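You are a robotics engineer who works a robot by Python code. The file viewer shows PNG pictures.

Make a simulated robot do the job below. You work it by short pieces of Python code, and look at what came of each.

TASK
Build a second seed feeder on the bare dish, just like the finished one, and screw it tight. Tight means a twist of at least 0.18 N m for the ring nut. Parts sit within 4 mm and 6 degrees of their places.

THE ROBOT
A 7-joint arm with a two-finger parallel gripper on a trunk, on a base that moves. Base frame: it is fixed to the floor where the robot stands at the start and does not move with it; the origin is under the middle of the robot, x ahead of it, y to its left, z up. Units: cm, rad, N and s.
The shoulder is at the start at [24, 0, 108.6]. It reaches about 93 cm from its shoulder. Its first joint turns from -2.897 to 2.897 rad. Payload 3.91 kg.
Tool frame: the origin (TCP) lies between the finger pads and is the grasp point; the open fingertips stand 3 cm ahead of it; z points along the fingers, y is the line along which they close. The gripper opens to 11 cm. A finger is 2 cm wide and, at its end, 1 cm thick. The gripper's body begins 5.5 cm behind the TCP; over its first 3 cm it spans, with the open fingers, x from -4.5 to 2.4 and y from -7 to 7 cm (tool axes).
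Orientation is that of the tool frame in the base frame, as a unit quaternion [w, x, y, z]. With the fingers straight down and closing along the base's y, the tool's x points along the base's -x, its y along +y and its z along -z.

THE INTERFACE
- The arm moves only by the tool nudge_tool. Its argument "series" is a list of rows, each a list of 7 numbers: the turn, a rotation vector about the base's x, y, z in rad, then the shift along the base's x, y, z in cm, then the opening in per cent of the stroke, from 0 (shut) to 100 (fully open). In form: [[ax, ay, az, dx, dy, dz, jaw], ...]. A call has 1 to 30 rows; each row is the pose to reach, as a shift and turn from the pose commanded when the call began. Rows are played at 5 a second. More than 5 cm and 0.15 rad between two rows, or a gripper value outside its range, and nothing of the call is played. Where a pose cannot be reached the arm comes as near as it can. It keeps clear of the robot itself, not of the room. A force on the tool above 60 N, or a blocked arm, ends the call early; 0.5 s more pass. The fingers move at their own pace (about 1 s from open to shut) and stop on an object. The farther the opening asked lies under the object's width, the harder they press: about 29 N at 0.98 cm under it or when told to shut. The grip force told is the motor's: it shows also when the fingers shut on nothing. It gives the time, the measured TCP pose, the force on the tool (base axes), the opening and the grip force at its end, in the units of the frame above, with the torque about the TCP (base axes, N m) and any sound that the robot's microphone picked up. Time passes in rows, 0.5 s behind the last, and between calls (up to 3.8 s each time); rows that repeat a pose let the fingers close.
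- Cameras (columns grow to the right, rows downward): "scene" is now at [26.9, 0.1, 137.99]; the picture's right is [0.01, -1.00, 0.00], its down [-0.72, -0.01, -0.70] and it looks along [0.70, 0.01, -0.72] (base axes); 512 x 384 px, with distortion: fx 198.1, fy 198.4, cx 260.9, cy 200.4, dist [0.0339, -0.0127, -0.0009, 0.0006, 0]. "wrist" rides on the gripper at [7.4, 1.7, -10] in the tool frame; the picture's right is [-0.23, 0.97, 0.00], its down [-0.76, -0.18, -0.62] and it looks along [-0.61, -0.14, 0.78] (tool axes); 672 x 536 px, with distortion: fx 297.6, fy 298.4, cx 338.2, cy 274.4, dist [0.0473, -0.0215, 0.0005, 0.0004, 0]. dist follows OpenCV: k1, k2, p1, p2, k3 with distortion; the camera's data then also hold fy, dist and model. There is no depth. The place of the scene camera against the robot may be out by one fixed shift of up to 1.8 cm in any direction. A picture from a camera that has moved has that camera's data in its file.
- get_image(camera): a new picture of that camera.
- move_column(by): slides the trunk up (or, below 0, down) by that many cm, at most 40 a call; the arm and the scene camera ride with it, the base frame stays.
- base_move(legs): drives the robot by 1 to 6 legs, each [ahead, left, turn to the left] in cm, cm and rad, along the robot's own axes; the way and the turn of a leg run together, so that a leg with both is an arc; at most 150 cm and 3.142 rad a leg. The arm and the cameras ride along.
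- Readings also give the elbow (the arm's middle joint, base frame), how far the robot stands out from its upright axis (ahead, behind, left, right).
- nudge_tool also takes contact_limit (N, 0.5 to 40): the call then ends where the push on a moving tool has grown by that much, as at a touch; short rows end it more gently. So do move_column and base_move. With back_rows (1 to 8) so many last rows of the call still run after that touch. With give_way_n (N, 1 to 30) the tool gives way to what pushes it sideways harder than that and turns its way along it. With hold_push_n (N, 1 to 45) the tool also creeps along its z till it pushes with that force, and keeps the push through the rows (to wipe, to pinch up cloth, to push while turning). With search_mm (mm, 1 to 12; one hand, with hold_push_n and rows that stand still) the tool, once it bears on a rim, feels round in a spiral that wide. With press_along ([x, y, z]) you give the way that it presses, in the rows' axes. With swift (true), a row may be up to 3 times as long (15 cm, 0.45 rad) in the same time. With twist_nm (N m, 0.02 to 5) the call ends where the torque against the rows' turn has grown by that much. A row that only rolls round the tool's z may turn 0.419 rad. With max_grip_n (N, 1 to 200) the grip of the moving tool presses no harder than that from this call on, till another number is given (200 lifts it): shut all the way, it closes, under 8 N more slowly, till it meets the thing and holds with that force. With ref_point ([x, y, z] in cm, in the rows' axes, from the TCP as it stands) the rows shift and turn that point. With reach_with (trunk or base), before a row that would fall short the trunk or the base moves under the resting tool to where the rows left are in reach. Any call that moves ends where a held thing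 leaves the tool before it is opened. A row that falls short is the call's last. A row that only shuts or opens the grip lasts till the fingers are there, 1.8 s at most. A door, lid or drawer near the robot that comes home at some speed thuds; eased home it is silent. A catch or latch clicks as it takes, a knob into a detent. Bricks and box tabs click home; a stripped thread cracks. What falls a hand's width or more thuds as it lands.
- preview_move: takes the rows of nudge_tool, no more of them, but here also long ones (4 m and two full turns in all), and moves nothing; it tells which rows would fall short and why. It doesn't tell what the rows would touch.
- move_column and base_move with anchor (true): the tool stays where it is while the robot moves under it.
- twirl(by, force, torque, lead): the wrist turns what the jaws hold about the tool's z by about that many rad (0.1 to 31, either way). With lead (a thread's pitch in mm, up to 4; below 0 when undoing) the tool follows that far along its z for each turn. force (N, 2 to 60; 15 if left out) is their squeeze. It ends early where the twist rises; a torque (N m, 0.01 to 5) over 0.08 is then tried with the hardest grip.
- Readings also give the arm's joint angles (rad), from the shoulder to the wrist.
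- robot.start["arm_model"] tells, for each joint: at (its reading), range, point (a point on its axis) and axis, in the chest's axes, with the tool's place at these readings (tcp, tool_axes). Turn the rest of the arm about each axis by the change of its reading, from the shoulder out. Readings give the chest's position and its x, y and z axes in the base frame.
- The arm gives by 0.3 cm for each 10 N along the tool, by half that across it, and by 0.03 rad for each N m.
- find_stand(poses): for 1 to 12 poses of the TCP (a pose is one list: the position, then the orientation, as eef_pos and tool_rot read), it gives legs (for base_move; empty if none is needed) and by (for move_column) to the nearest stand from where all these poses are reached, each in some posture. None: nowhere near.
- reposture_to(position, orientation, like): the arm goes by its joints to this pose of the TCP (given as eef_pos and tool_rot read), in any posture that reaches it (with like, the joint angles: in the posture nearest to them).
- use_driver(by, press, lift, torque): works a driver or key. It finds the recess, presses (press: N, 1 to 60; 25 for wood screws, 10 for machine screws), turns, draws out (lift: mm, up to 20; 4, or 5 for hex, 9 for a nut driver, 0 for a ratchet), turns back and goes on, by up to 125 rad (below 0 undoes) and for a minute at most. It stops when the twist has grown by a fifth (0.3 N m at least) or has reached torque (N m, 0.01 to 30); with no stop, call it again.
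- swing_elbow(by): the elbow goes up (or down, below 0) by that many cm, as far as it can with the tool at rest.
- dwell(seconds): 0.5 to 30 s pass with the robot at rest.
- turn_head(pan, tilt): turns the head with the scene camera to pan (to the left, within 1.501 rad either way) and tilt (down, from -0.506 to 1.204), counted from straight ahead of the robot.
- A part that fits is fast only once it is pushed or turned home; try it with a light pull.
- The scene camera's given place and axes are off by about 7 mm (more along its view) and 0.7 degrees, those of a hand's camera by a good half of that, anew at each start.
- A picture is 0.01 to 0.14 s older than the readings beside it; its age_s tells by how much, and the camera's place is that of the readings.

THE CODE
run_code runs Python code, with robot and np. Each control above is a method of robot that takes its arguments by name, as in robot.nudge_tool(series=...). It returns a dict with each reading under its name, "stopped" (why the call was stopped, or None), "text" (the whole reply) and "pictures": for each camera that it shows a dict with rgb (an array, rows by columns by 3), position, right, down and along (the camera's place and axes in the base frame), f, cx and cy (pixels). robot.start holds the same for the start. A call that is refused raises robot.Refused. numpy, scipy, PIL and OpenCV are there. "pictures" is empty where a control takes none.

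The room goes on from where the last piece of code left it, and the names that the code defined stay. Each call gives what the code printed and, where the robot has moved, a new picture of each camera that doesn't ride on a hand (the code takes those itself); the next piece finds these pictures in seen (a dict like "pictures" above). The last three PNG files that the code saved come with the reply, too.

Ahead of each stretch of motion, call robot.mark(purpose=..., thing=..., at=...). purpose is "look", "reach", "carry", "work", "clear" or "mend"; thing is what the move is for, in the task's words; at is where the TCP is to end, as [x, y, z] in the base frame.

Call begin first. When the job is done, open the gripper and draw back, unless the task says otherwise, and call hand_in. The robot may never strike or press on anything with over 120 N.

Request:
begin()

```text
The code runs in /workdir/runs/start0.
clock: 0.0
eef_pos: [46.89, 20.31, 113.14]
tool_rot: [0.0, 0.001, 1.0, 0.0]
contact_force: [0.7, -0.3, 0.3]
moment: [0.03, -0.01, -0.03]
width: 10.98
grasp_force: 0.0
joint angles: [-1.854, 1.787, 0.906, 2.183, -2.166, -1.95, -0.522]
elbow: [17.11, 34.07, 118.42]
trunk travel left (down, up): [-60.1, 8.2]
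robot x, y, heading: [0.07, 0.24, 0.002]
stands out: [51.8, 34.0, 41.6, 34.0]
chest position: [13.98, 0.02, 108.51]
chest axes: [[1.0, 0.0, 0.0], [0.0, 1.0, 0.0], [0.0, 0.0, 1.0]]
head pan, tilt: [0.01, 0.799]
at 0 s; pictures: scene
```

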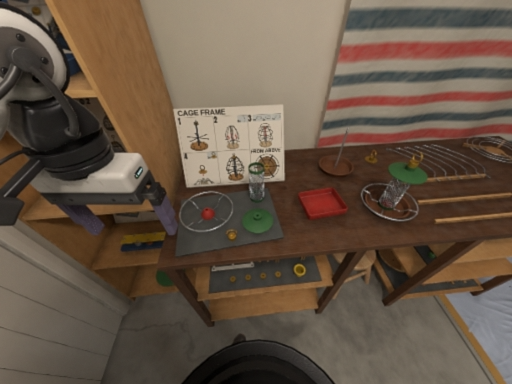

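```python
from PIL import Image
import cv2, json
print(robot.start.keys())
print(robot.start['arm_model'])
p=robot.start['pictures']['scene']
print({k:v for k,v in p.items() if k!='rgb'})
def save(im,name,box=None,s=1):
    a=Image.fromarray(im)
    if box: a=a.crop(box)
    a=a.resize((int(a.width*s),int(a.height*s)),Image.BICUBIC)
    a.save(name)
save(p['rgb'],'a.png',(160,90,340,270),6)
save(p['rgb'],'b.png',(300,110,512,250),6)
w=robot.get_image(camera='wrist')
print(w['text'])
save(w['pictures']['wrist']['rgb'],'c.png')
```

```text
dict_keys(['stopped', 'text', 'clock', 'eef_pos', 'tool_rot', 'contact_force', 'moment', 'width', 'grasp_force', 'joint angles', 'elbow', 'trunk travel left (down, up)', 'robot x, y, heading', 'stands out', 'chest position', 'chest axes', 'head pan, tilt', 'pictures', 'arm_model'])
{'at': [-1.85337, 1.78704, 0.90635, 2.18288, -2.16648, -1.94883, -0.52185], 'range': [[-2.86234, 2.86234], [-1.15192, 2.16421], [-2.56563, 2.56563], [0.03491, 2.56563], [-2.86234, 2.86234], [-2.00713, 2.00713], [-3.00197, 3.00197]], 'point': [[10.0, 0.0, 10.0], [10.0, 0.0, 0.0], [7.06, 10.13, 2.32], [2.99, 34.09, 9.85], [13.09, 31.65, 15.95], [32.81, 20.31, 24.99], [32.81, 20.31, 17.99]], 'axis': [[0.0, 0.0, -1.0], [0.9603, 0.2789, 0.0], [-0.2724, 0.938, 0.2145], [0.545, 0.3342, -0.769], [0.8055, -0.4632, 0.3696], [-0.4984, -0.867, -0.0004], [0.0007, 0.0, -1.0]], 'slides': [False, False, False, False, False, False, False], 'tcp': [32.82, 20.31, 4.49], 'tool_axes': [[-1.0, -0.0002, -0.0007], [-0.0002, 1.0, 0.0], [0.0007, 0.0, -1.0]]}
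{'position': array([2.6900e+01, 1.0000e-01, 1.3799e+02]), 'right': array([ 0.0103, -0.9999,  0.    ]), 'down': array([-0.7164, -0.0074, -0.6977]), 'along': array([ 0.6976,  0.0072, -0.7164]), 'f': 198.1, 'cx': 260.9, 'cy': 200.4, 'fy': 198.4, 'dist': array([ 0.0339, -0.0127, -0.0009,  0.0006,  0.    ]), 'model': 'radial', 'age_s': 0.043}
taken
at 0 s; pictures: a.png, b.png, c.png
```

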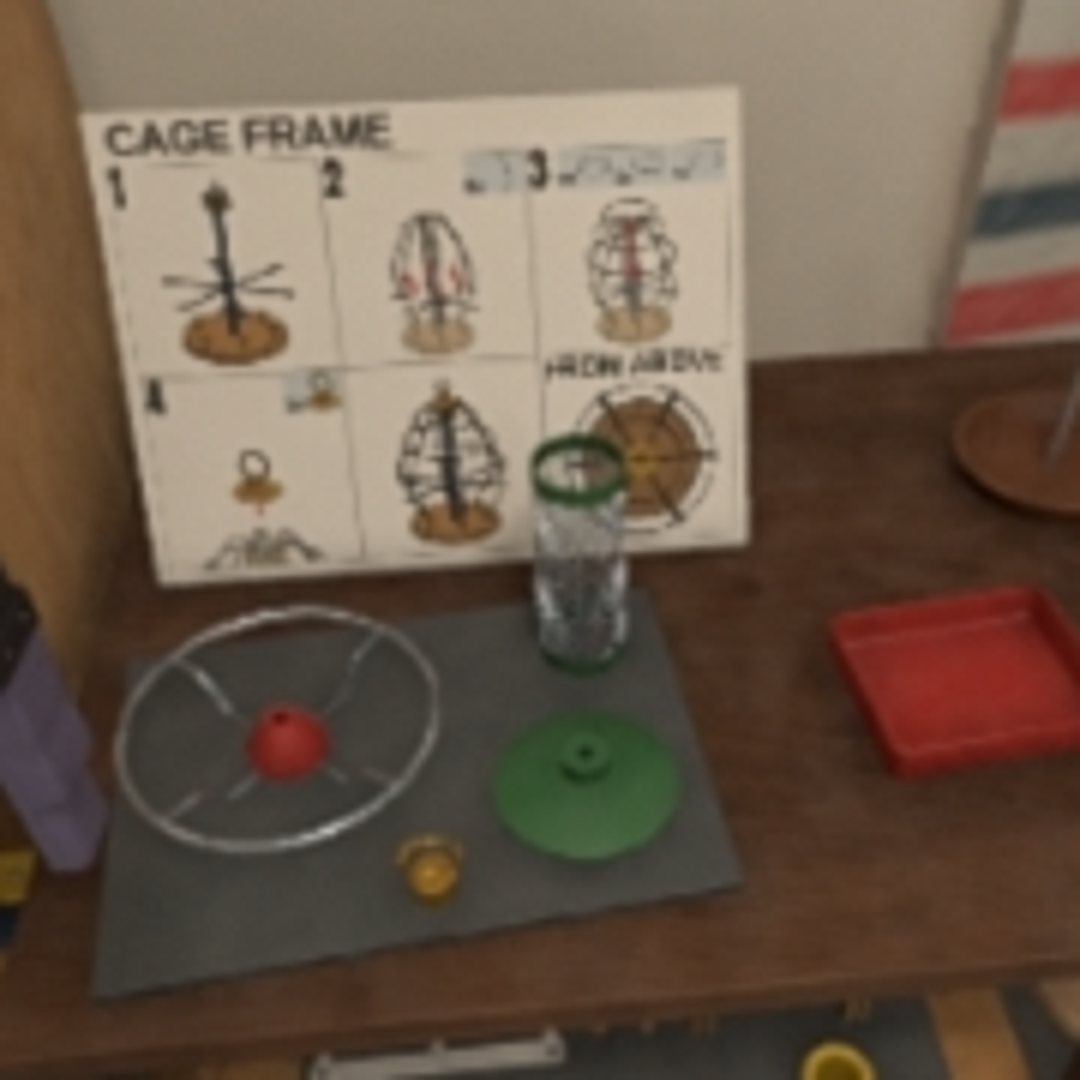

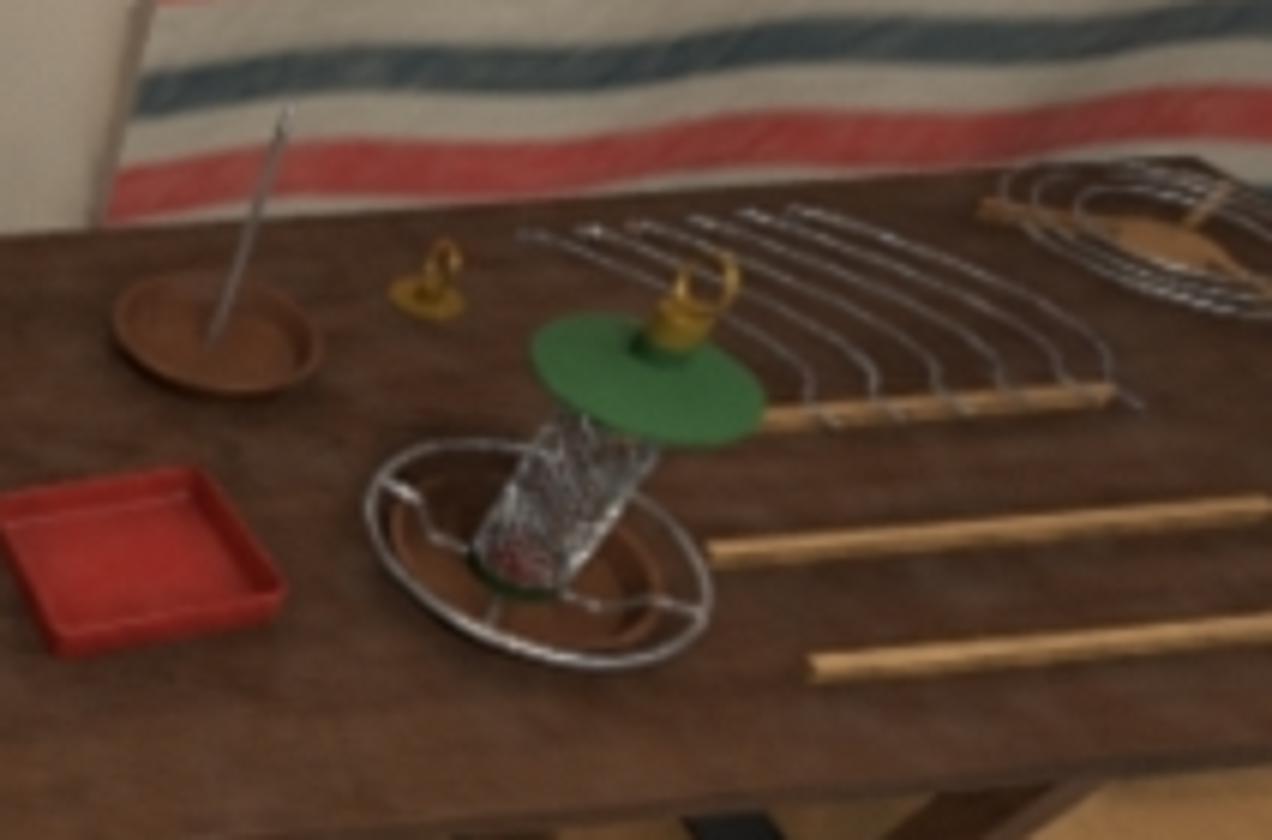

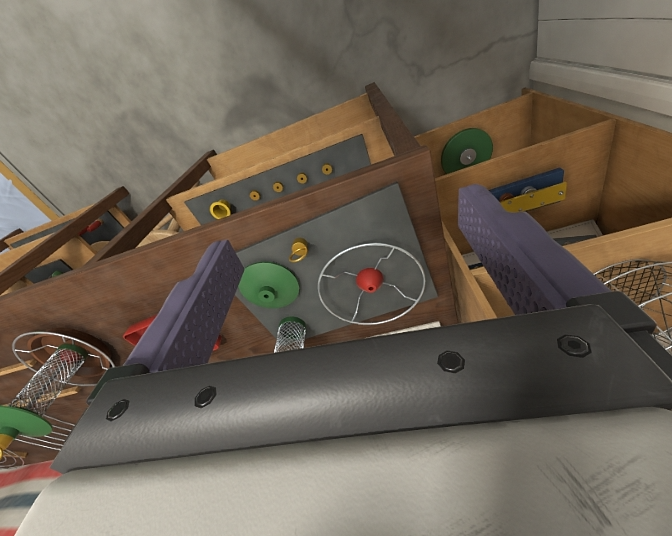

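```python
from scipy.spatial.transform import Rotation as R
from scipy.optimize import least_squares
np.set_printoptions(precision=3,suppress=True)
W0=w['pictures']['wrist']; S0=p
print({k:v for k,v in W0.items() if k!='rgb'})
def Kof(c): return np.array([[c['f'],0,c['cx']],[0,c.get('fy',c['f']),c['cy']],[0,0,1.]])
def Rof(c): return np.array([c['right'],c['down'],c['along']]).T
def ray(c,u,v):
    n=cv2.undistortPoints(np.array([[[u,v]]],float),Kof(c),np.array(c['dist'],float))[0,0]
    d=Rof(c)@np.array([n[0],n[1],1]); return np.array(c['position'],float),d/np.linalg.norm(d)
def proj(c,P):
    P=np.atleast_2d(np.array(P,float)); q=(P-np.array(c['position']))@np.linalg.inv(Rof(c)).T
    return cv2.projectPoints(q,np.zeros(3),np.zeros(3),Kof(c),np.array(c['dist'],float))[0][:,0]
def onz(c,u,v,z):
    o,d=ray(c,u,v); return o+d*(z-o[2])/d[2]
def tri(*obs):
    A=np.zeros((3,3));b=np.zeros(3);rs=[]
    for c,u,v in obs:
        o,d=ray(c,u,v);M=np.eye(3)-np.outer(d,d);A+=M;b+=M@o;rs.append((o,M))
    P=np.linalg.solve(A,b); return P,[round(float(np.linalg.norm(M@(P-o))),2) for o,M in rs]
save(W0['rgb'],'a.png',(220,180,460,370),5)
save(W0['rgb'],'b.png',(0,300,170,480),6)
```

```text
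{'position': array([ 39.56,  22.07, 123.03]), 'right': array([ 0.227,  0.974, -0.002]), 'down': array([ 0.761, -0.176,  0.624]), 'along': array([ 0.608, -0.142, -0.781]), 'f': 297.6, 'cx': 338.2, 'cy': 274.4, 'fy': 298.4, 'dist': array([ 0.047, -0.021,  0.001,  0.   ,  0.   ]), 'model': 'radial', 'age_s': 0.053}
at 0 s; pictures: a.png, b.png
```

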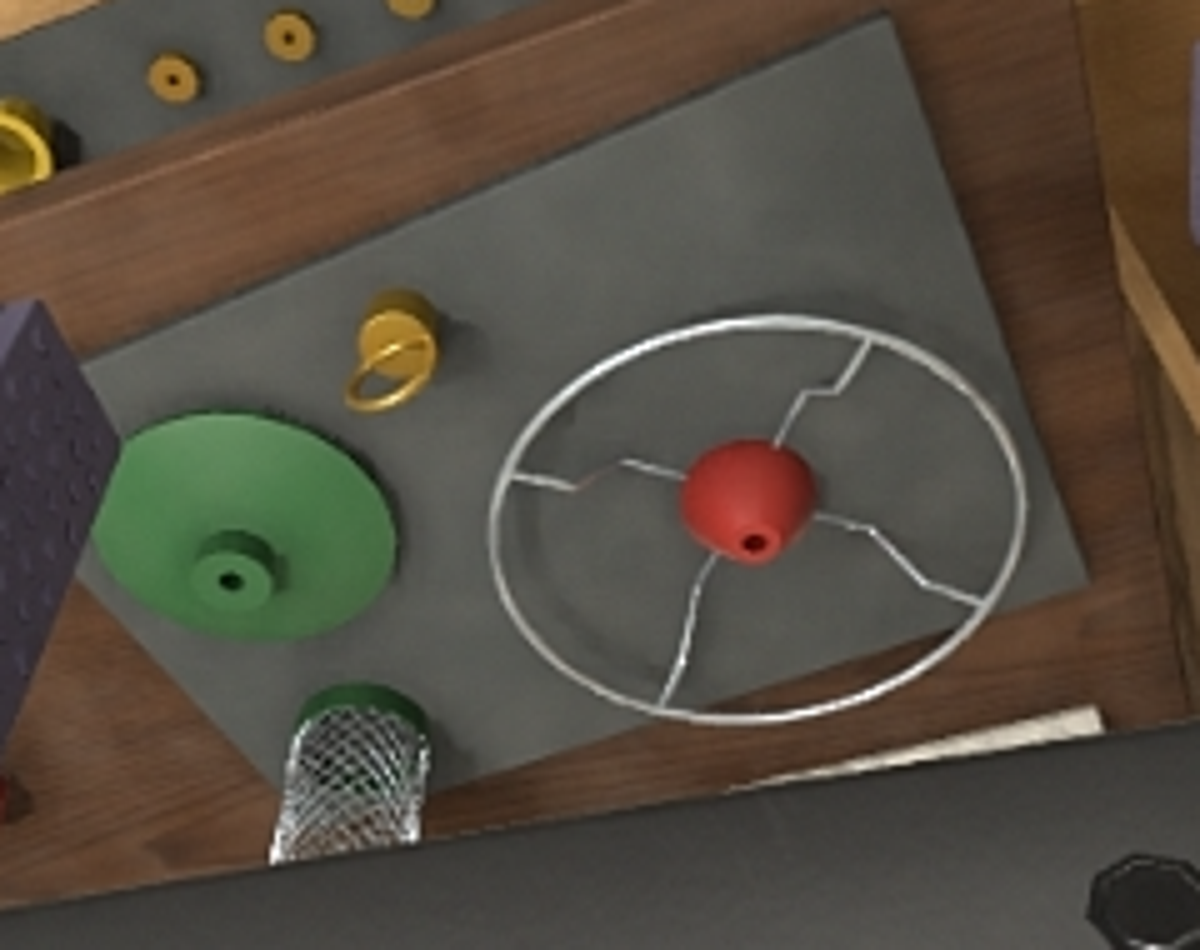

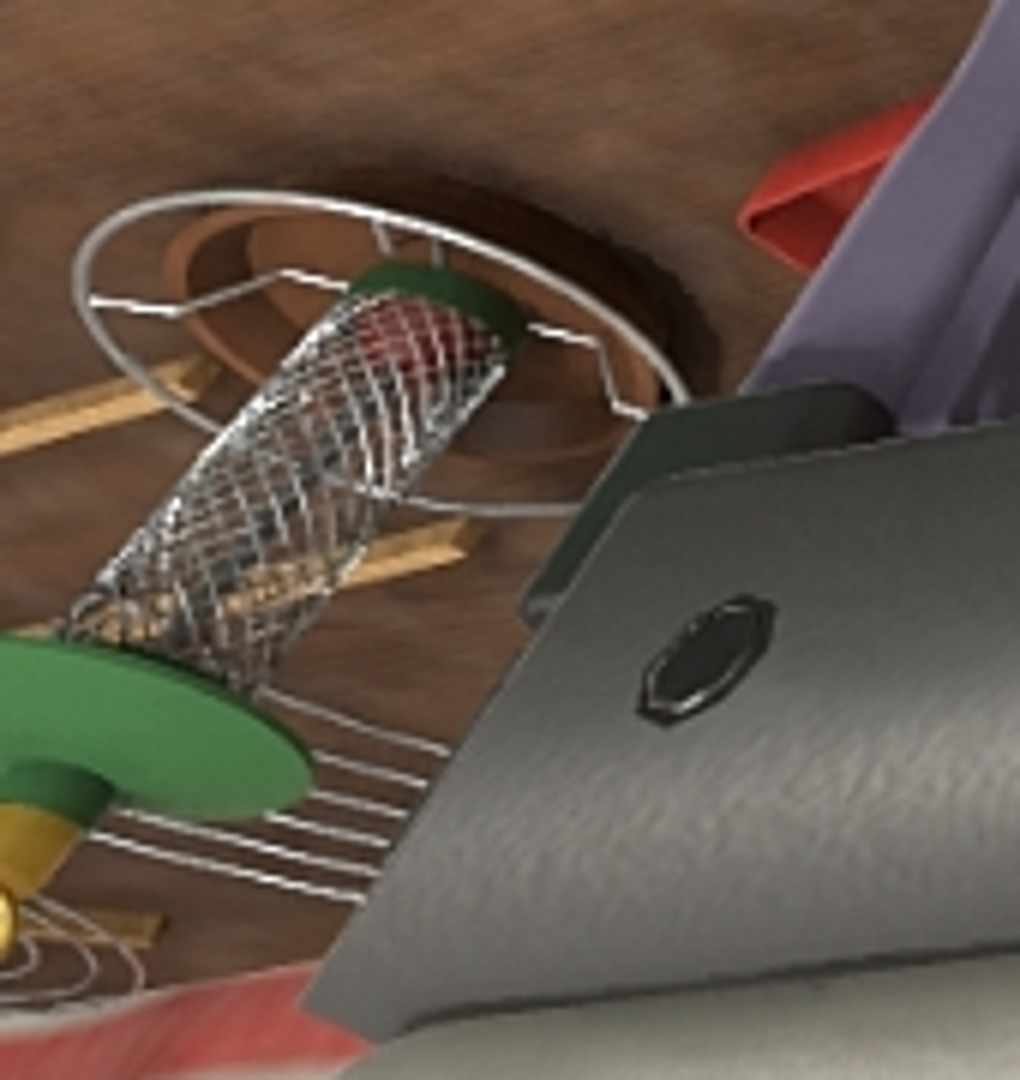

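```python
def px(X,Y,box,s): return (X/s+box[0]-.5,Y/s+box[1]-.5)
sa=lambda X,Y:(S0,*px(X,Y,(160,90),6))
sb=lambda X,Y:(S0,*px(X,Y,(300,110),6))
wa=lambda X,Y:(W0,*px(X,Y,(220,180),5))
wb=lambda X,Y:(W0,*px(X,Y,(0,300),6))
print('cone hole',tri(sa(281,716),wa(755,542)))
print('roof hole',tri(sa(586,752),wa(231,581)))
print('mat near left',tri(sa(94,996),wa(887,14)))
print('mat far left',tri(sa(130,661),wa(1088,583)))
print('nut top',tri(sa(432,871),wa(397,345)))
print('fin roof knob',tri(sb(672,335),wb(35,825)))
for z in (72,73,74,75,76):
    print(z,'dish',onz(*sb(212,347),z+.5),'fin',onz(*sb(520,565),z+1),'tube',onz(*sa(583,645),z),'tabfront',onz(*sa(0,1060),z),onz(*sa(1080,955),z))
```

```text
cone hole (array([73.159, 19.824, 85.561]), [0.32, 0.32])
roof hole (array([71.042,  1.857, 85.173]), [0.22, 0.22])
mat near left (array([56.641, 26.241, 83.377]), [0.02, 0.02])
mat far left (array([79.563, 31.076, 83.525]), [0.31, 0.31])
nut top (array([63.69 , 10.059, 83.949]), [0.15, 0.15])
fin roof knob (array([ 80.898, -48.105,  99.033]), [0.16, 0.16])
72 dish [116.268 -39.399  72.5  ] fin [ 88.688 -55.022  73.   ] tube [93.378  2.788 72.   ] tabfront [58.781 35.825 72.   ] [ 66.294 -28.868  72.   ]
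73 dish [114.903 -38.796  73.5  ] fin [ 87.738 -54.174  74.   ] tube [92.371  2.747 73.   ] tabfront [58.298 35.283 73.   ] [ 65.697 -28.429  73.   ]
74 dish [113.538 -38.193  74.5  ] fin [ 86.787 -53.326  75.   ] tube [91.363  2.707 74.   ] tabfront [57.815 34.742 74.   ] [ 65.1  -27.99  74.  ]
75 dish [112.174 -37.59   75.5  ] fin [ 85.836 -52.478  76.   ] tube [90.356  2.666 75.   ] tabfront [57.332 34.201 75.   ] [ 64.503 -27.551  75.   ]
76 dish [110.809 -36.987  76.5  ] fin [ 84.885 -51.63   77.   ] tube [89.349  2.625 76.   ] tabfront [56.848 33.659 76.   ] [ 63.906 -27.112  76.   ]
at 0 s; pictures: none, as the robot has not moved
```

```python
for z in (81,82,83):
    print(z,'dish',onz(*sb(212,347),z+.5),'fin',onz(*sb(520,565),z+1),'tube',onz(*sa(583,645),z),'tabfront',onz(*sa(0,1060),z),onz(*sa(1080,955),z),onz(S0,511,236,z))
    print(' back',onz(*sa(750,362),z),onz(*sb(1180,155),z),' card',onz(*sa(158,585),z),onz(*sa(748,543),z))
    print(' tray',onz(*sa(830,620),z+2),onz(*sa(895,760),z+2),onz(*sb(280,590),z+2),onz(*sb(200,467),z+2))
def vert(c,u,v,xy):
    o,d=ray(c,u,v); t=np.dot(np.array(xy)-o[:2],d[:2])/np.dot(d[:2],d[:2]); return o+t*d
b=onz(*sb(212,347),82.8)
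print('rod top',vert(*sb(288,105),b[:2]),b)
b=onz(*sa(583,645),82.5)
print('tube top',vert(*sa(579,462),b[:2]),b)
print('card top',vert(*sa(80,113),(91,29)),vert(*sa(738,85),(96,-8)))
print('shelf',onz(S0,132,298,0),onz(S0,178,292,0), 'legs',onz(S0,210,326,0),onz(S0,318,313,0),onz(S0,386,305,0))
save(S0['rgb'],'a.png',None,2.5)
```

```text
81 dish [103.986 -33.971  81.5  ] fin [ 80.132 -47.389  82.   ] tube [84.312  2.421 81.   ] tabfront [54.433 30.952 81.   ] [ 60.921 -24.917  81.   ] [ 66.514 -83.172  81.   ]
 back [119.995 -11.486  81.   ] [ 135.124 -132.446   81.   ]  card [90.037 32.871 81.   ] [95.17  -9.564 81.   ]
 tray [ 84.833 -14.14   83.   ] [ 72.732 -16.566  83.   ] [ 76.907 -31.055  83.   ] [ 88.238 -28.885  83.   ]
82 dish [102.622 -33.368  82.5  ] fin [ 79.181 -46.541  83.   ] tube [83.304  2.381 82.   ] tabfront [53.95  30.411 82.   ] [ 60.324 -24.478  82.   ] [ 65.819 -81.711  82.   ]
 back [118.361 -11.283  82.   ] [ 133.225 -130.121   82.   ]  card [88.929 32.296 82.   ] [93.972 -9.394 82.   ]
 tray [ 83.78  -13.881  84.   ] [ 71.899 -16.263  84.   ] [ 75.998 -30.489  84.   ] [ 87.122 -28.358  84.   ]
83 dish [101.257 -32.765  83.5  ] fin [ 78.23  -45.693  84.   ] tube [82.297  2.34  83.   ] tabfront [53.467 29.87  83.   ] [ 59.727 -24.039  83.   ] [ 65.124 -80.25   83.   ]
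 back [116.728 -11.079  83.   ] [ 131.326 -127.795   83.   ]  card [87.821 31.721 83.   ] [92.774 -9.224 83.   ]
 tray [ 82.726 -13.622  85.   ] [ 71.065 -15.96   85.   ] [ 75.088 -29.922  85.   ] [ 86.007 -27.83   85.   ]
rod top [102.32  -32.942 101.909] [102.212 -33.187  82.8  ]
tube top [82.8    2.363 97.247] [82.801  2.36  82.5  ]
card top [ 91.24   28.455 113.   ] [ 96.154  -6.341 112.853]
shelf [71.812 84.468  0.   ] [75.603 55.852  0.   ] legs [56.364 30.83   0.   ] [ 64.004 -34.99    0.   ] [ 69.377 -78.883   0.   ]
at 0 s; pictures: a.png
```

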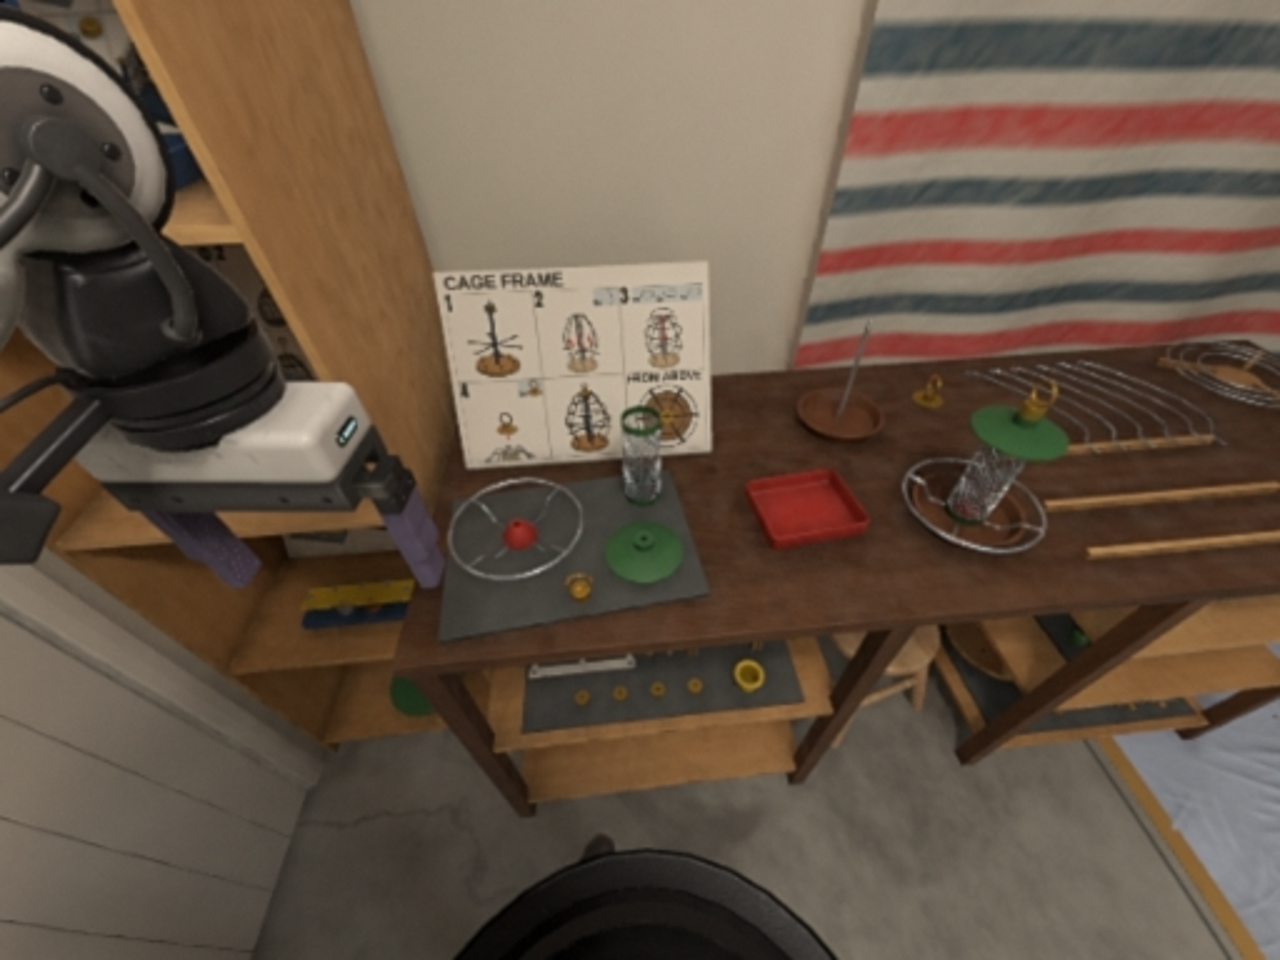

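```python
zt=82.3
for X,Y in [(870,340),(513,478),(662,706),(983,603)]: print('ring',onz(*wa(X,Y),zt+2.5))
for X,Y in [(838,390),(575,488),(683,664),(925,583)]: print('bend up',onz(*wa(X,Y),zt+2.5))
for X,Y in [(804,396),(624,463),(697,590),(871,531)]: print('bend low',onz(*wa(X,Y),zt+.3))
print(onz(*wa(755,542),zt+3.5),onz(*wa(681,495),zt+.5),onz(*wa(816,495),zt+.5))
def quat(Rm):
    q=R.from_matrix(Rm).as_quat(); return [q[3],q[0],q[1],q[2]]
def Rq(q): return R.from_quat([q[1],q[2],q[3],q[0]]).as_matrix()
RD=np.diag([-1.,1,-1])
def Rt(yaw,tilt=0):  # deg; tilt>0: fingers point forward-down
    return R.from_euler('z',yaw,degrees=True).as_matrix()@R.from_euler('y',-tilt,degrees=True).as_matrix()@RD
poses=[[102,-33,122]+quat(Rt(-20)),[102,-33,100]+quat(Rt(-20)),[64,10,86]+quat(Rt(0)),[83,2,120]+quat(Rt(0)),[68,15,87]+quat(Rt(40,25)),[95,-33,88]+quat(Rt(0,25))]
print(robot.find_stand(poses=poses)['text'])
```

```text
ring [66.091 24.532 84.8  ]
ring [68.85  12.479 84.8  ]
ring [80.671 15.089 84.8  ]
ring [78.005 27.131 84.8  ]
bend up [67.733 23.345 84.8  ]
bend up [69.722 14.37  84.8  ]
bend up [78.654 16.281 84.8  ]
bend up [76.597 25.243 84.8  ]
bend low [69.342 22.287 82.6  ]
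bend low [70.759 15.837 82.6  ]
bend low [77.2   17.193 82.6  ]
bend low [75.766 23.785 82.6  ]
[72.52  19.854 85.8  ] [72.442 17.506 82.8  ] [73.502 22.098 82.8  ]
legs: [[22.5, -30.0, 0.0]]
by: 0.0
at 0 s; pictures: scene
```

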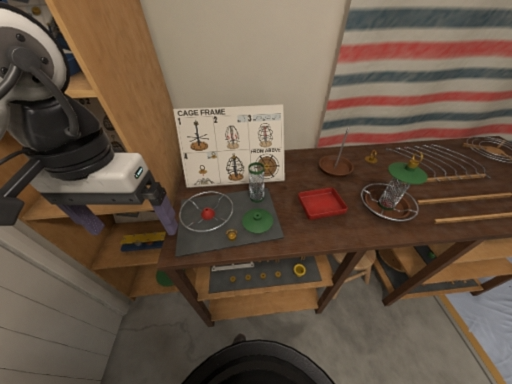

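```python
robot.mark(purpose='look',thing='floor on the way to the bare dish',at=[46.9,20.3,113.1])
r=robot.turn_head(pan=-0.85,tilt=1.0)
print(r['text'])
S1=robot.get_image(camera='scene')['pictures']['scene']
save(S1['rgb'],'a.png',None,2.5)
```

```text
clock: 1.6
eef_pos: [46.89, 20.31, 113.13]
tool_rot: [0.0, 0.001, 1.0, 0.0]
contact_force: [0.0, 1.0, 0.4]
moment: [-0.02, 0.0, 0.0]
width: 10.98
grasp_force: 0.0
joint angles: [-1.854, 1.787, 0.906, 2.183, -2.166, -1.95, -0.522]
elbow: [17.11, 34.07, 118.42]
trunk travel left (down, up): [-60.1, 8.2]
robot x, y, heading: [0.07, 0.24, 0.002]
stands out: [51.8, 34.0, 41.6, 34.0]
chest position: [13.98, 0.02, 108.51]
chest axes: [[1.0, 0.0, 0.0], [0.0, 1.0, 0.0], [0.0, 0.0, 1.0]]
head pan, tilt: [-0.852, 1.0]
at 2 s; pictures: scene, a.png
```

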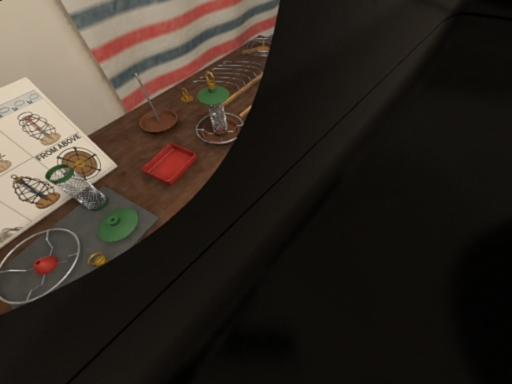

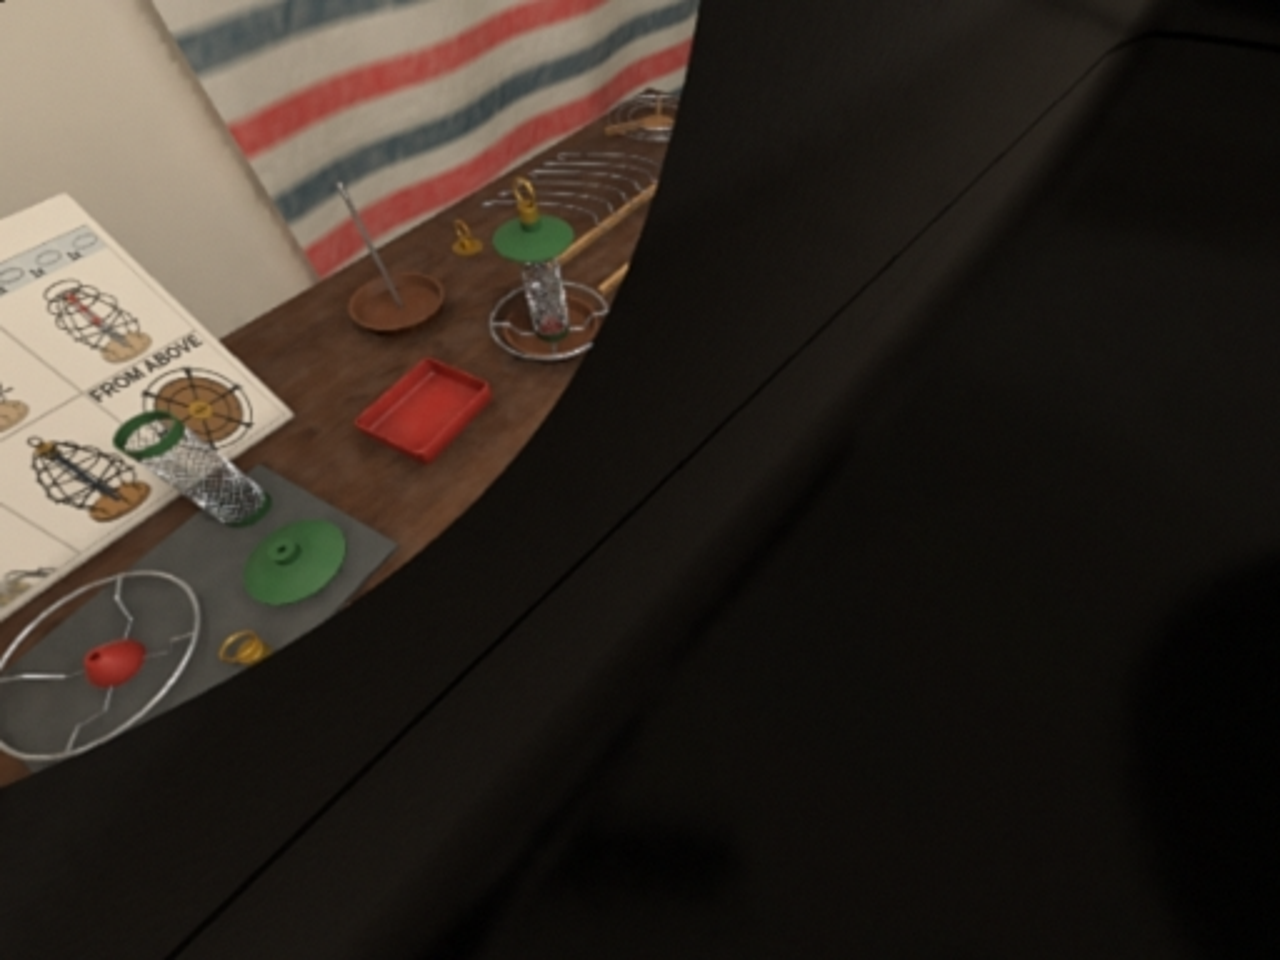

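```python
robot.mark(purpose='reach',thing='perch ring of the seed feeder',at=[68,-6,113])
r=robot.turn_head(pan=0.05,tilt=0.8)
r=robot.base_move(legs=[[21,-26,0]])
print(r['text'])
last=r
W1=robot.get_image(camera='wrist')['pictures']['wrist']
S2=robot.get_image(camera='scene')['pictures']['scene']
save(W1['rgb'],'a.png',None,2)
save(S2['rgb'],'b.png',None,2.5)
```

```text
clock: 6.0
eef_pos: [67.8, -5.59, 113.19]
tool_rot: [0.0, 0.001, 1.0, 0.0]
contact_force: [0.0, 0.1, 0.2]
moment: [0.02, 0.03, 0.0]
width: 10.98
grasp_force: 0.1
joint angles: [-1.854, 1.787, 0.906, 2.183, -2.166, -1.95, -0.522]
elbow: [37.97, 8.19, 118.57]
trunk travel left (down, up): [-60.1, 8.2]
robot x, y, heading: [20.93, -25.95, 0.002]
stands out: [51.8, 34.0, 41.6, 34.0]
chest position: [34.98, -25.97, 108.55]
chest axes: [[1.0, -0.0001, -0.0003], [0.0001, 1.0, 0.0001], [0.0003, -0.0001, 1.0]]
head pan, tilt: [0.052, 0.799]
at 6 s; pictures: scene, a.png, b.png
```

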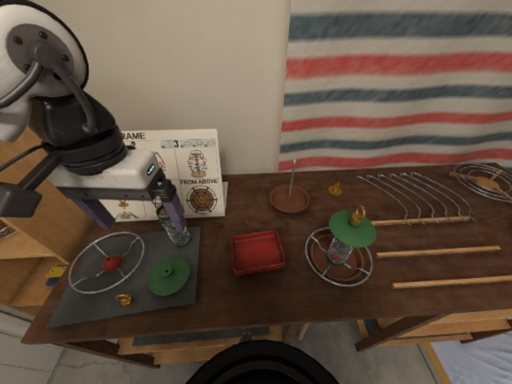

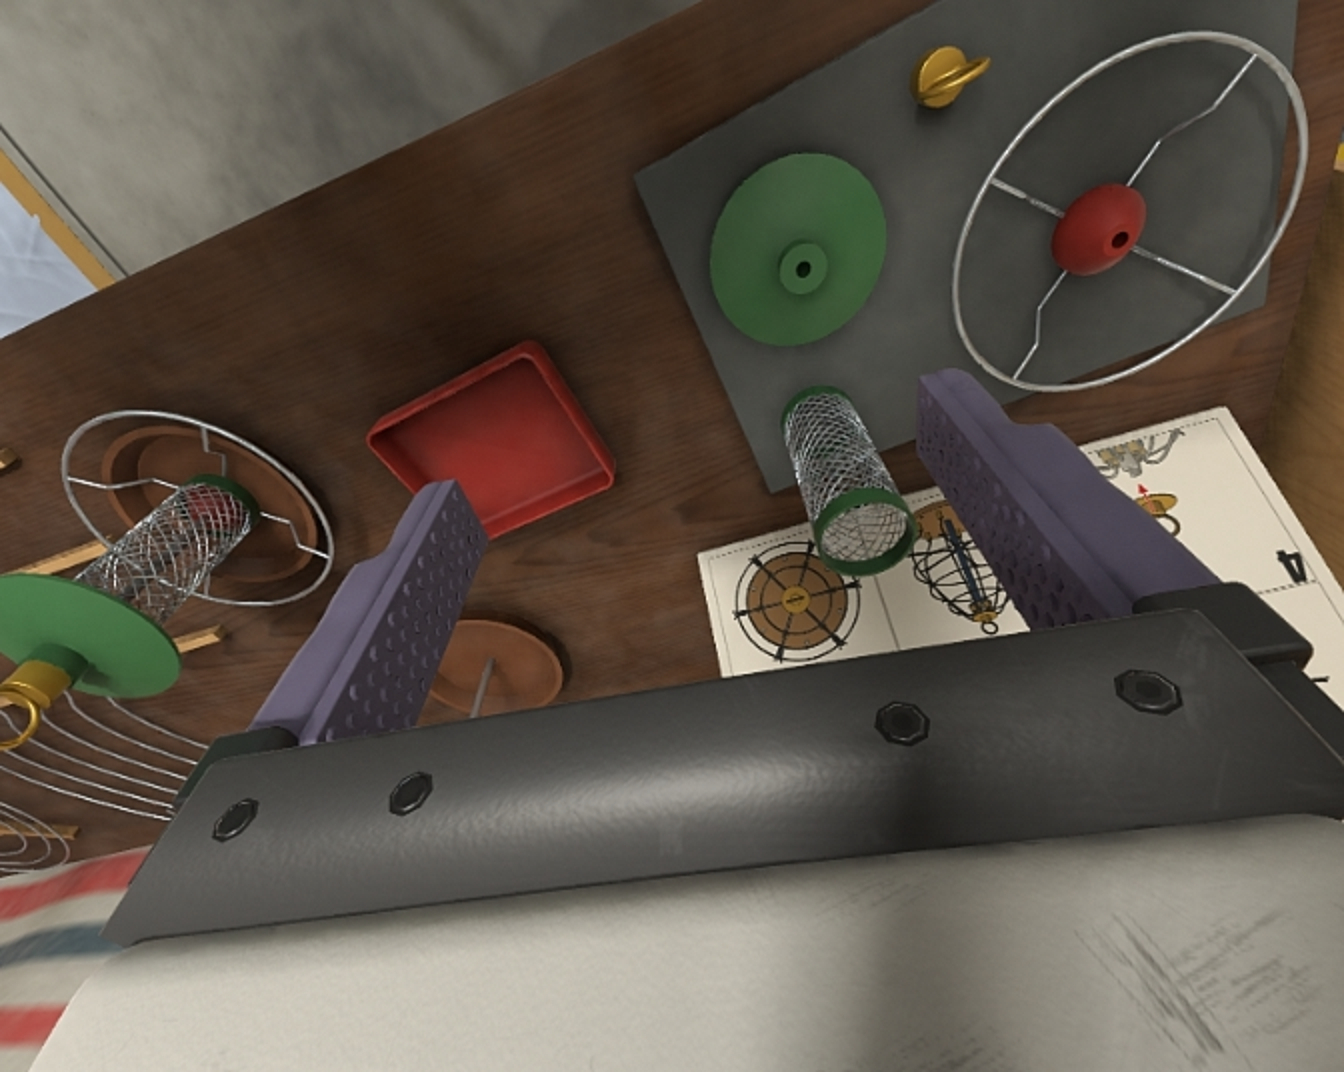

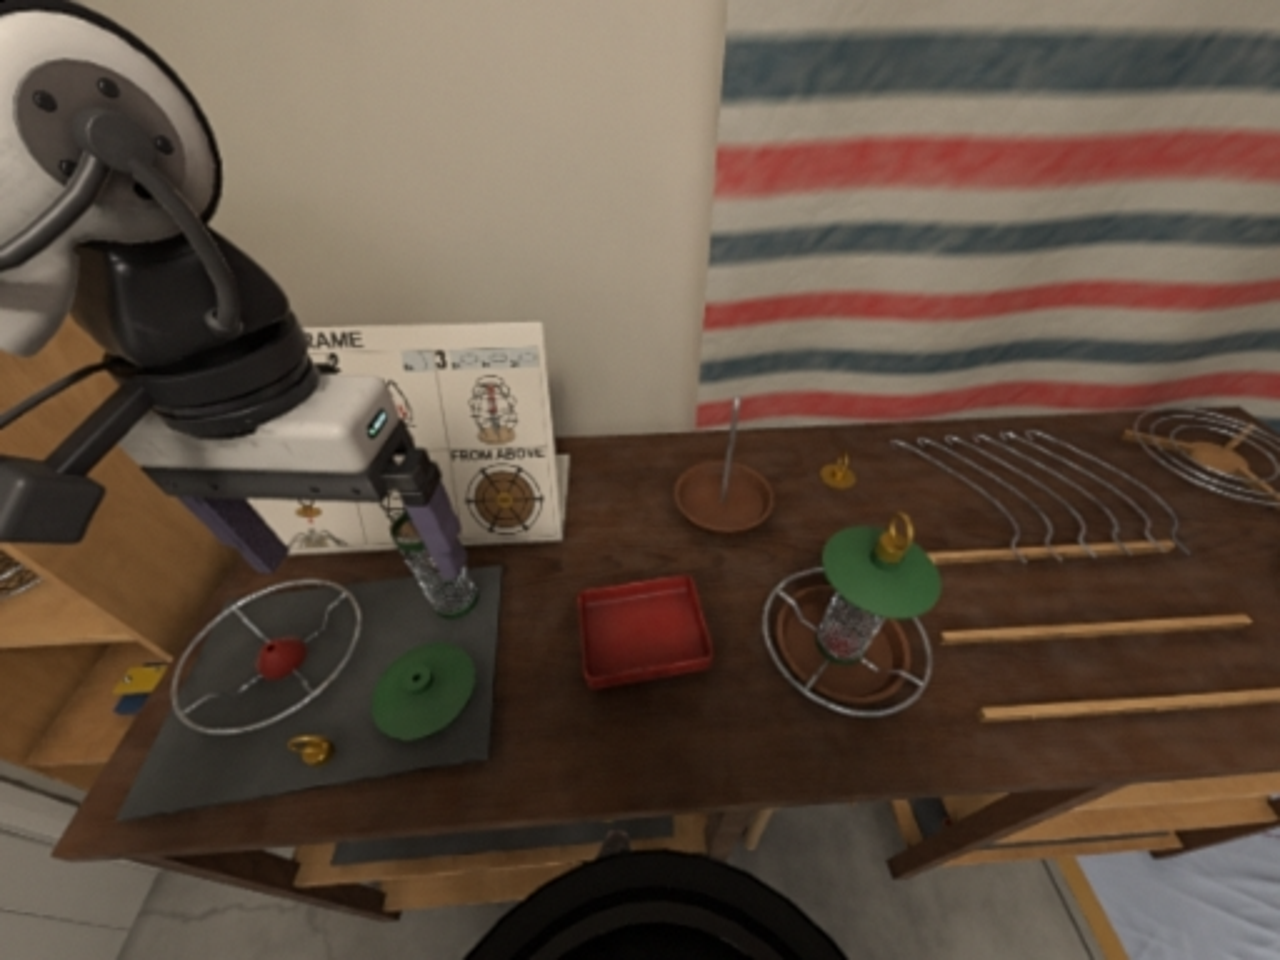

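```python
def grab(cam='wrist',n=4):
    ps=[robot.get_image(camera=cam)['pictures'][cam] for _ in range(n)]
    c=dict(ps[-1]); c['rgb']=np.clip(np.mean([q['rgb'].astype(float) for q in ps],0)+.5,0,255).astype(np.uint8); return c
save(W1['rgb'],'a.png',(440,0,672,210),5)
save(W1['rgb'],'b.png',(0,190,300,390),4.5)
save(W1['rgb'],'c.png',(310,60,490,300),5)
print({k:v for k,v in W1.items() if k!='rgb'})
```

```text
{'position': array([ 60.39,  -3.88, 123.07]), 'right': array([0.228, 0.974, 0.   ]), 'down': array([ 0.761, -0.178,  0.624]), 'along': array([ 0.608, -0.142, -0.781]), 'f': 297.6, 'cx': 338.2, 'cy': 274.4, 'fy': 298.4, 'dist': array([ 0.047, -0.021,  0.001,  0.   ,  0.   ]), 'model': 'radial', 'age_s': 0.036}
at 6 s; pictures: a.png, b.png, c.png
```

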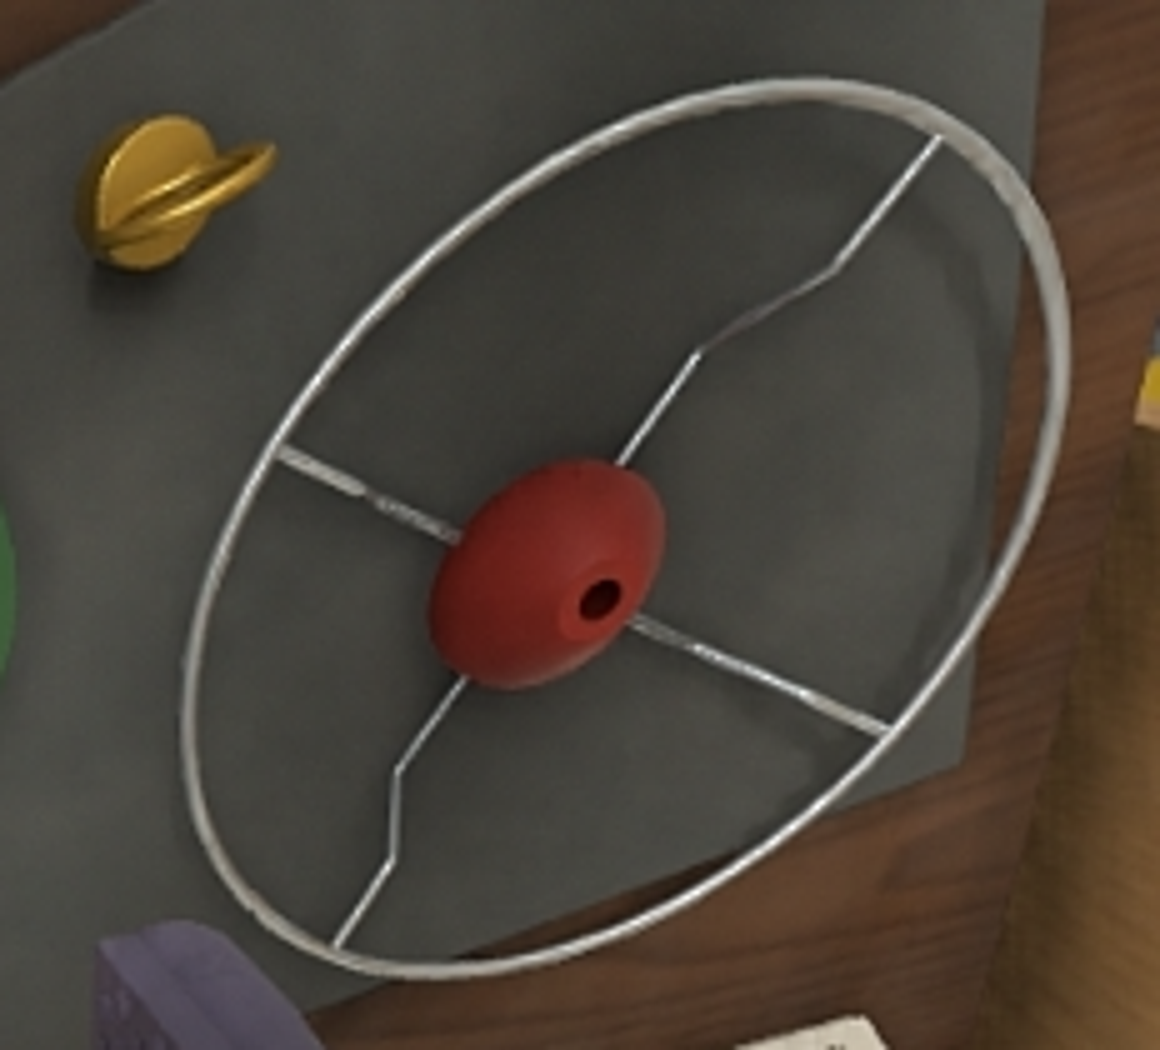

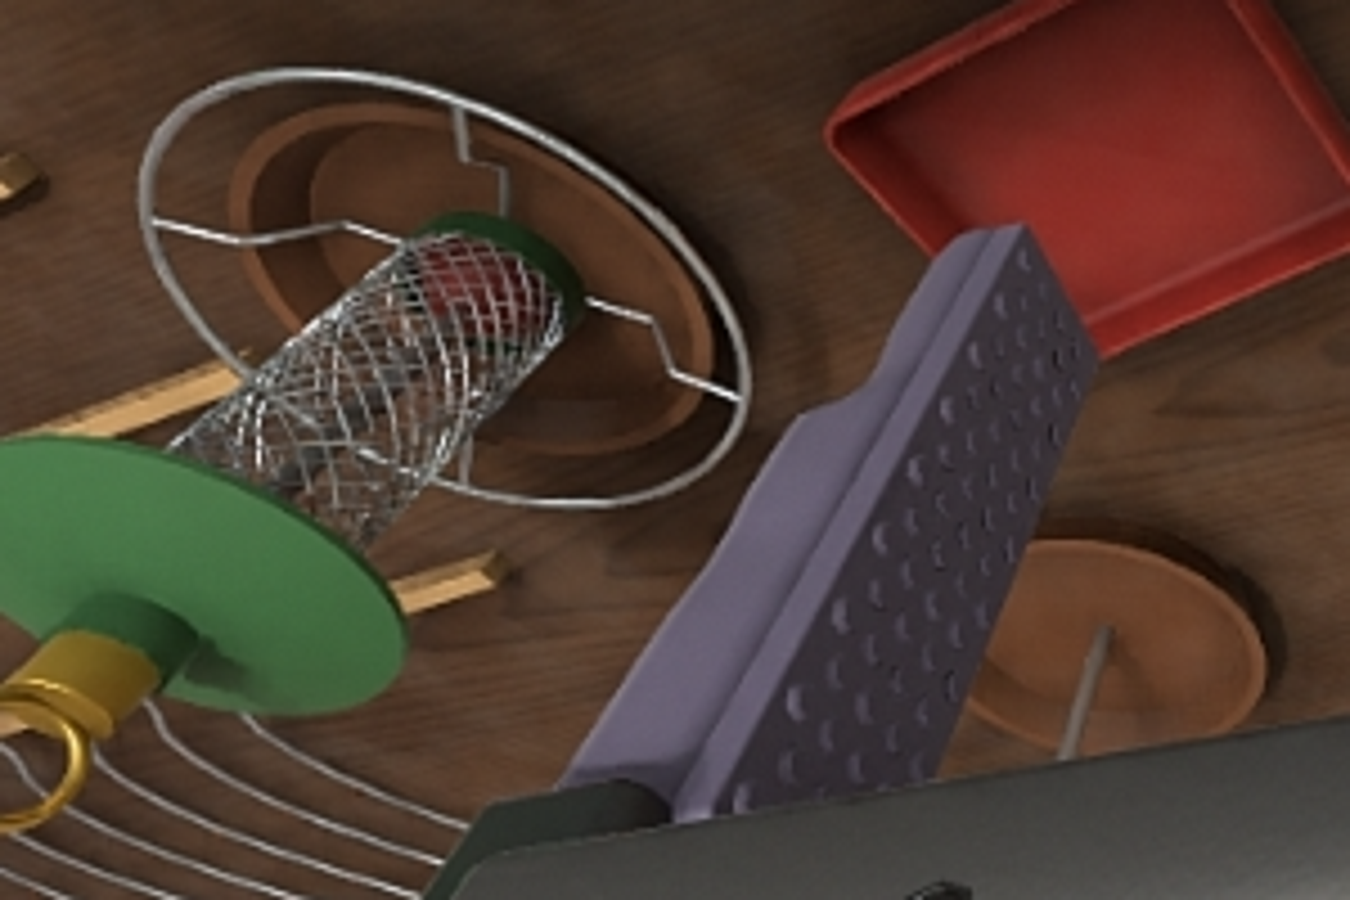

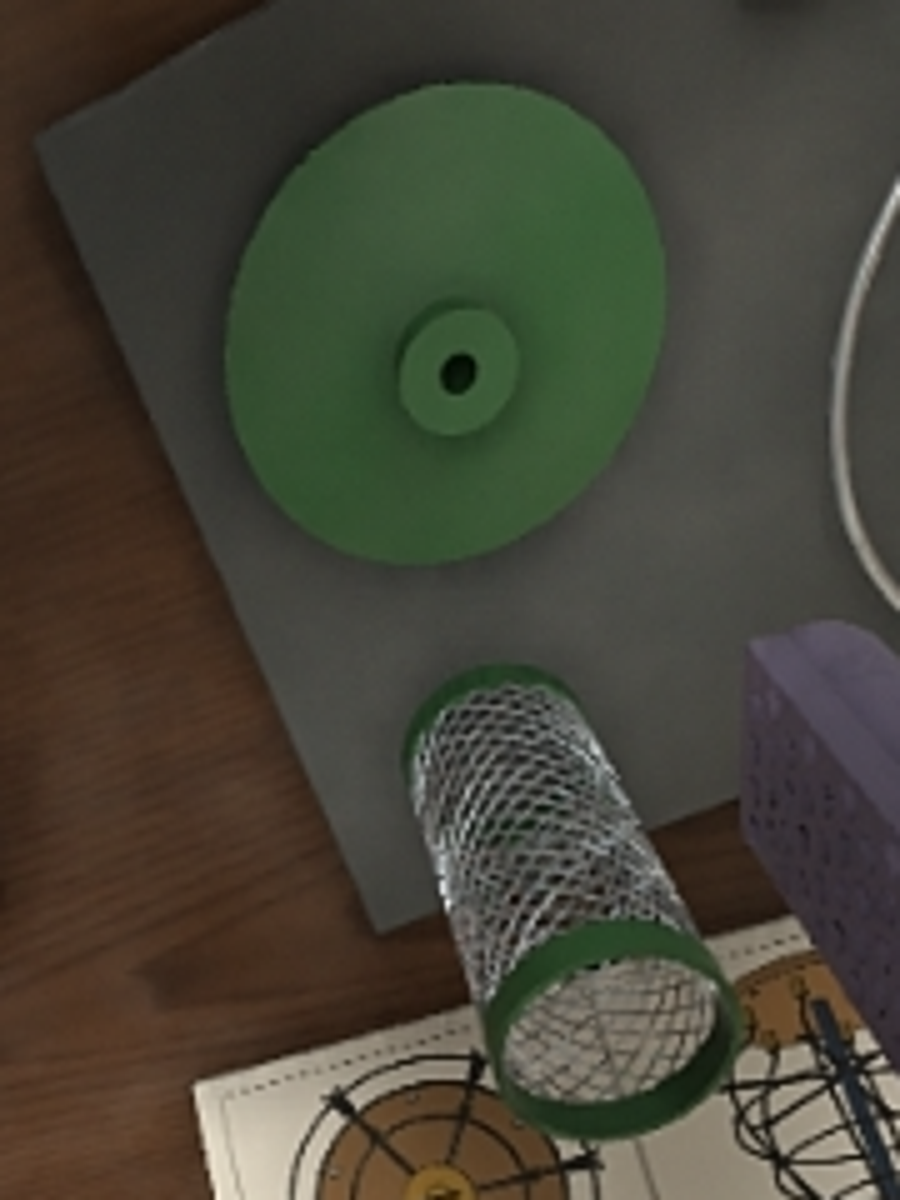

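```python
w1a=lambda X,Y:(W1,*px(X,Y,(440,0),5))
w1b=lambda X,Y:(W1,*px(X,Y,(0,190),4.5))
w1c=lambda X,Y:(W1,*px(X,Y,(310,60),5))
s2=lambda X,Y:(S2,*px(X,Y,(0,0),2.5))
print('cone hole',tri(w1a(600,599),wa(755,542)))
print('roof hole',tri(w1c(458,373),wa(231,581)))
for a,b in [((946,131),(872,335)),((273,448),(506,477)),((331,956),(660,711)),((894,735),(988,605))]: print('ring',tri(w1a(*a),wa(*b)))
for a,b in [((833,271),(838,390)),((362,491),(575,488)),((392,860),(683,664)),((808,694),(925,583))]: print('up',tri(w1a(*a),wa(*b)))
for a,b in [((698,354),(804,396)),((398,772),(697,590)),((698,650),(871,531))]: print('low',tri(w1a(*a),wa(*b)))
print('mat far left',tri(w1a(963,765),wa(1088,583)))
print('rod foot',tri(w1b(1105,630),s2(723,500),sb(212,347)))
print('rod top',tri(s2(737,400),sb(288,105)))
print('cone hole scene',tri(s2(270,647),sa(281,716)),'roof',tri(s2(417,677),sa(586,752)))
```

```text
cone hole (array([74.329, 19.69 , 83.661]), [0.07, 0.07])
roof hole (array([71.389,  1.411, 84.279]), [0.11, 0.11])
ring (array([66.651, 24.657, 83.668]), [0.05, 0.05])
ring (array([69.348, 11.951, 83.84 ]), [0.14, 0.14])
ring (array([82.169, 14.695, 83.55 ]), [0.08, 0.08])
ring (array([79.329, 27.437, 83.564]), [0.05, 0.05])
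up (array([68.797, 23.358, 83.258]), [0.07, 0.07])
up (array([70.716, 14.075, 83.466]), [0.06, 0.06])
up (array([79.868, 16.017, 83.449]), [0.14, 0.14])
up (array([77.941, 25.319, 83.301]), [0.09, 0.09])
low (array([70.259, 22.235, 81.204]), [0.11, 0.11])
low (array([78.501, 16.97 , 81.092]), [0.09, 0.09])
low (array([77.037, 23.828, 81.137]), [0.03, 0.03])
mat far left (array([81.884, 31.636, 80.78 ]), [0.01, 0.01])
rod foot (array([102.435, -33.386,  82.361]), [0.52, 0.31, 0.23])
rod top (array([102.369, -33.193, 101.573]), [0.33, 0.33])
cone hole scene (array([73.821, 19.979, 85.172]), [0.1, 0.1]) roof (array([70.955,  1.783, 85.463]), [0.12, 0.12])
at 6 s; pictures: none, as the robot has not moved
```

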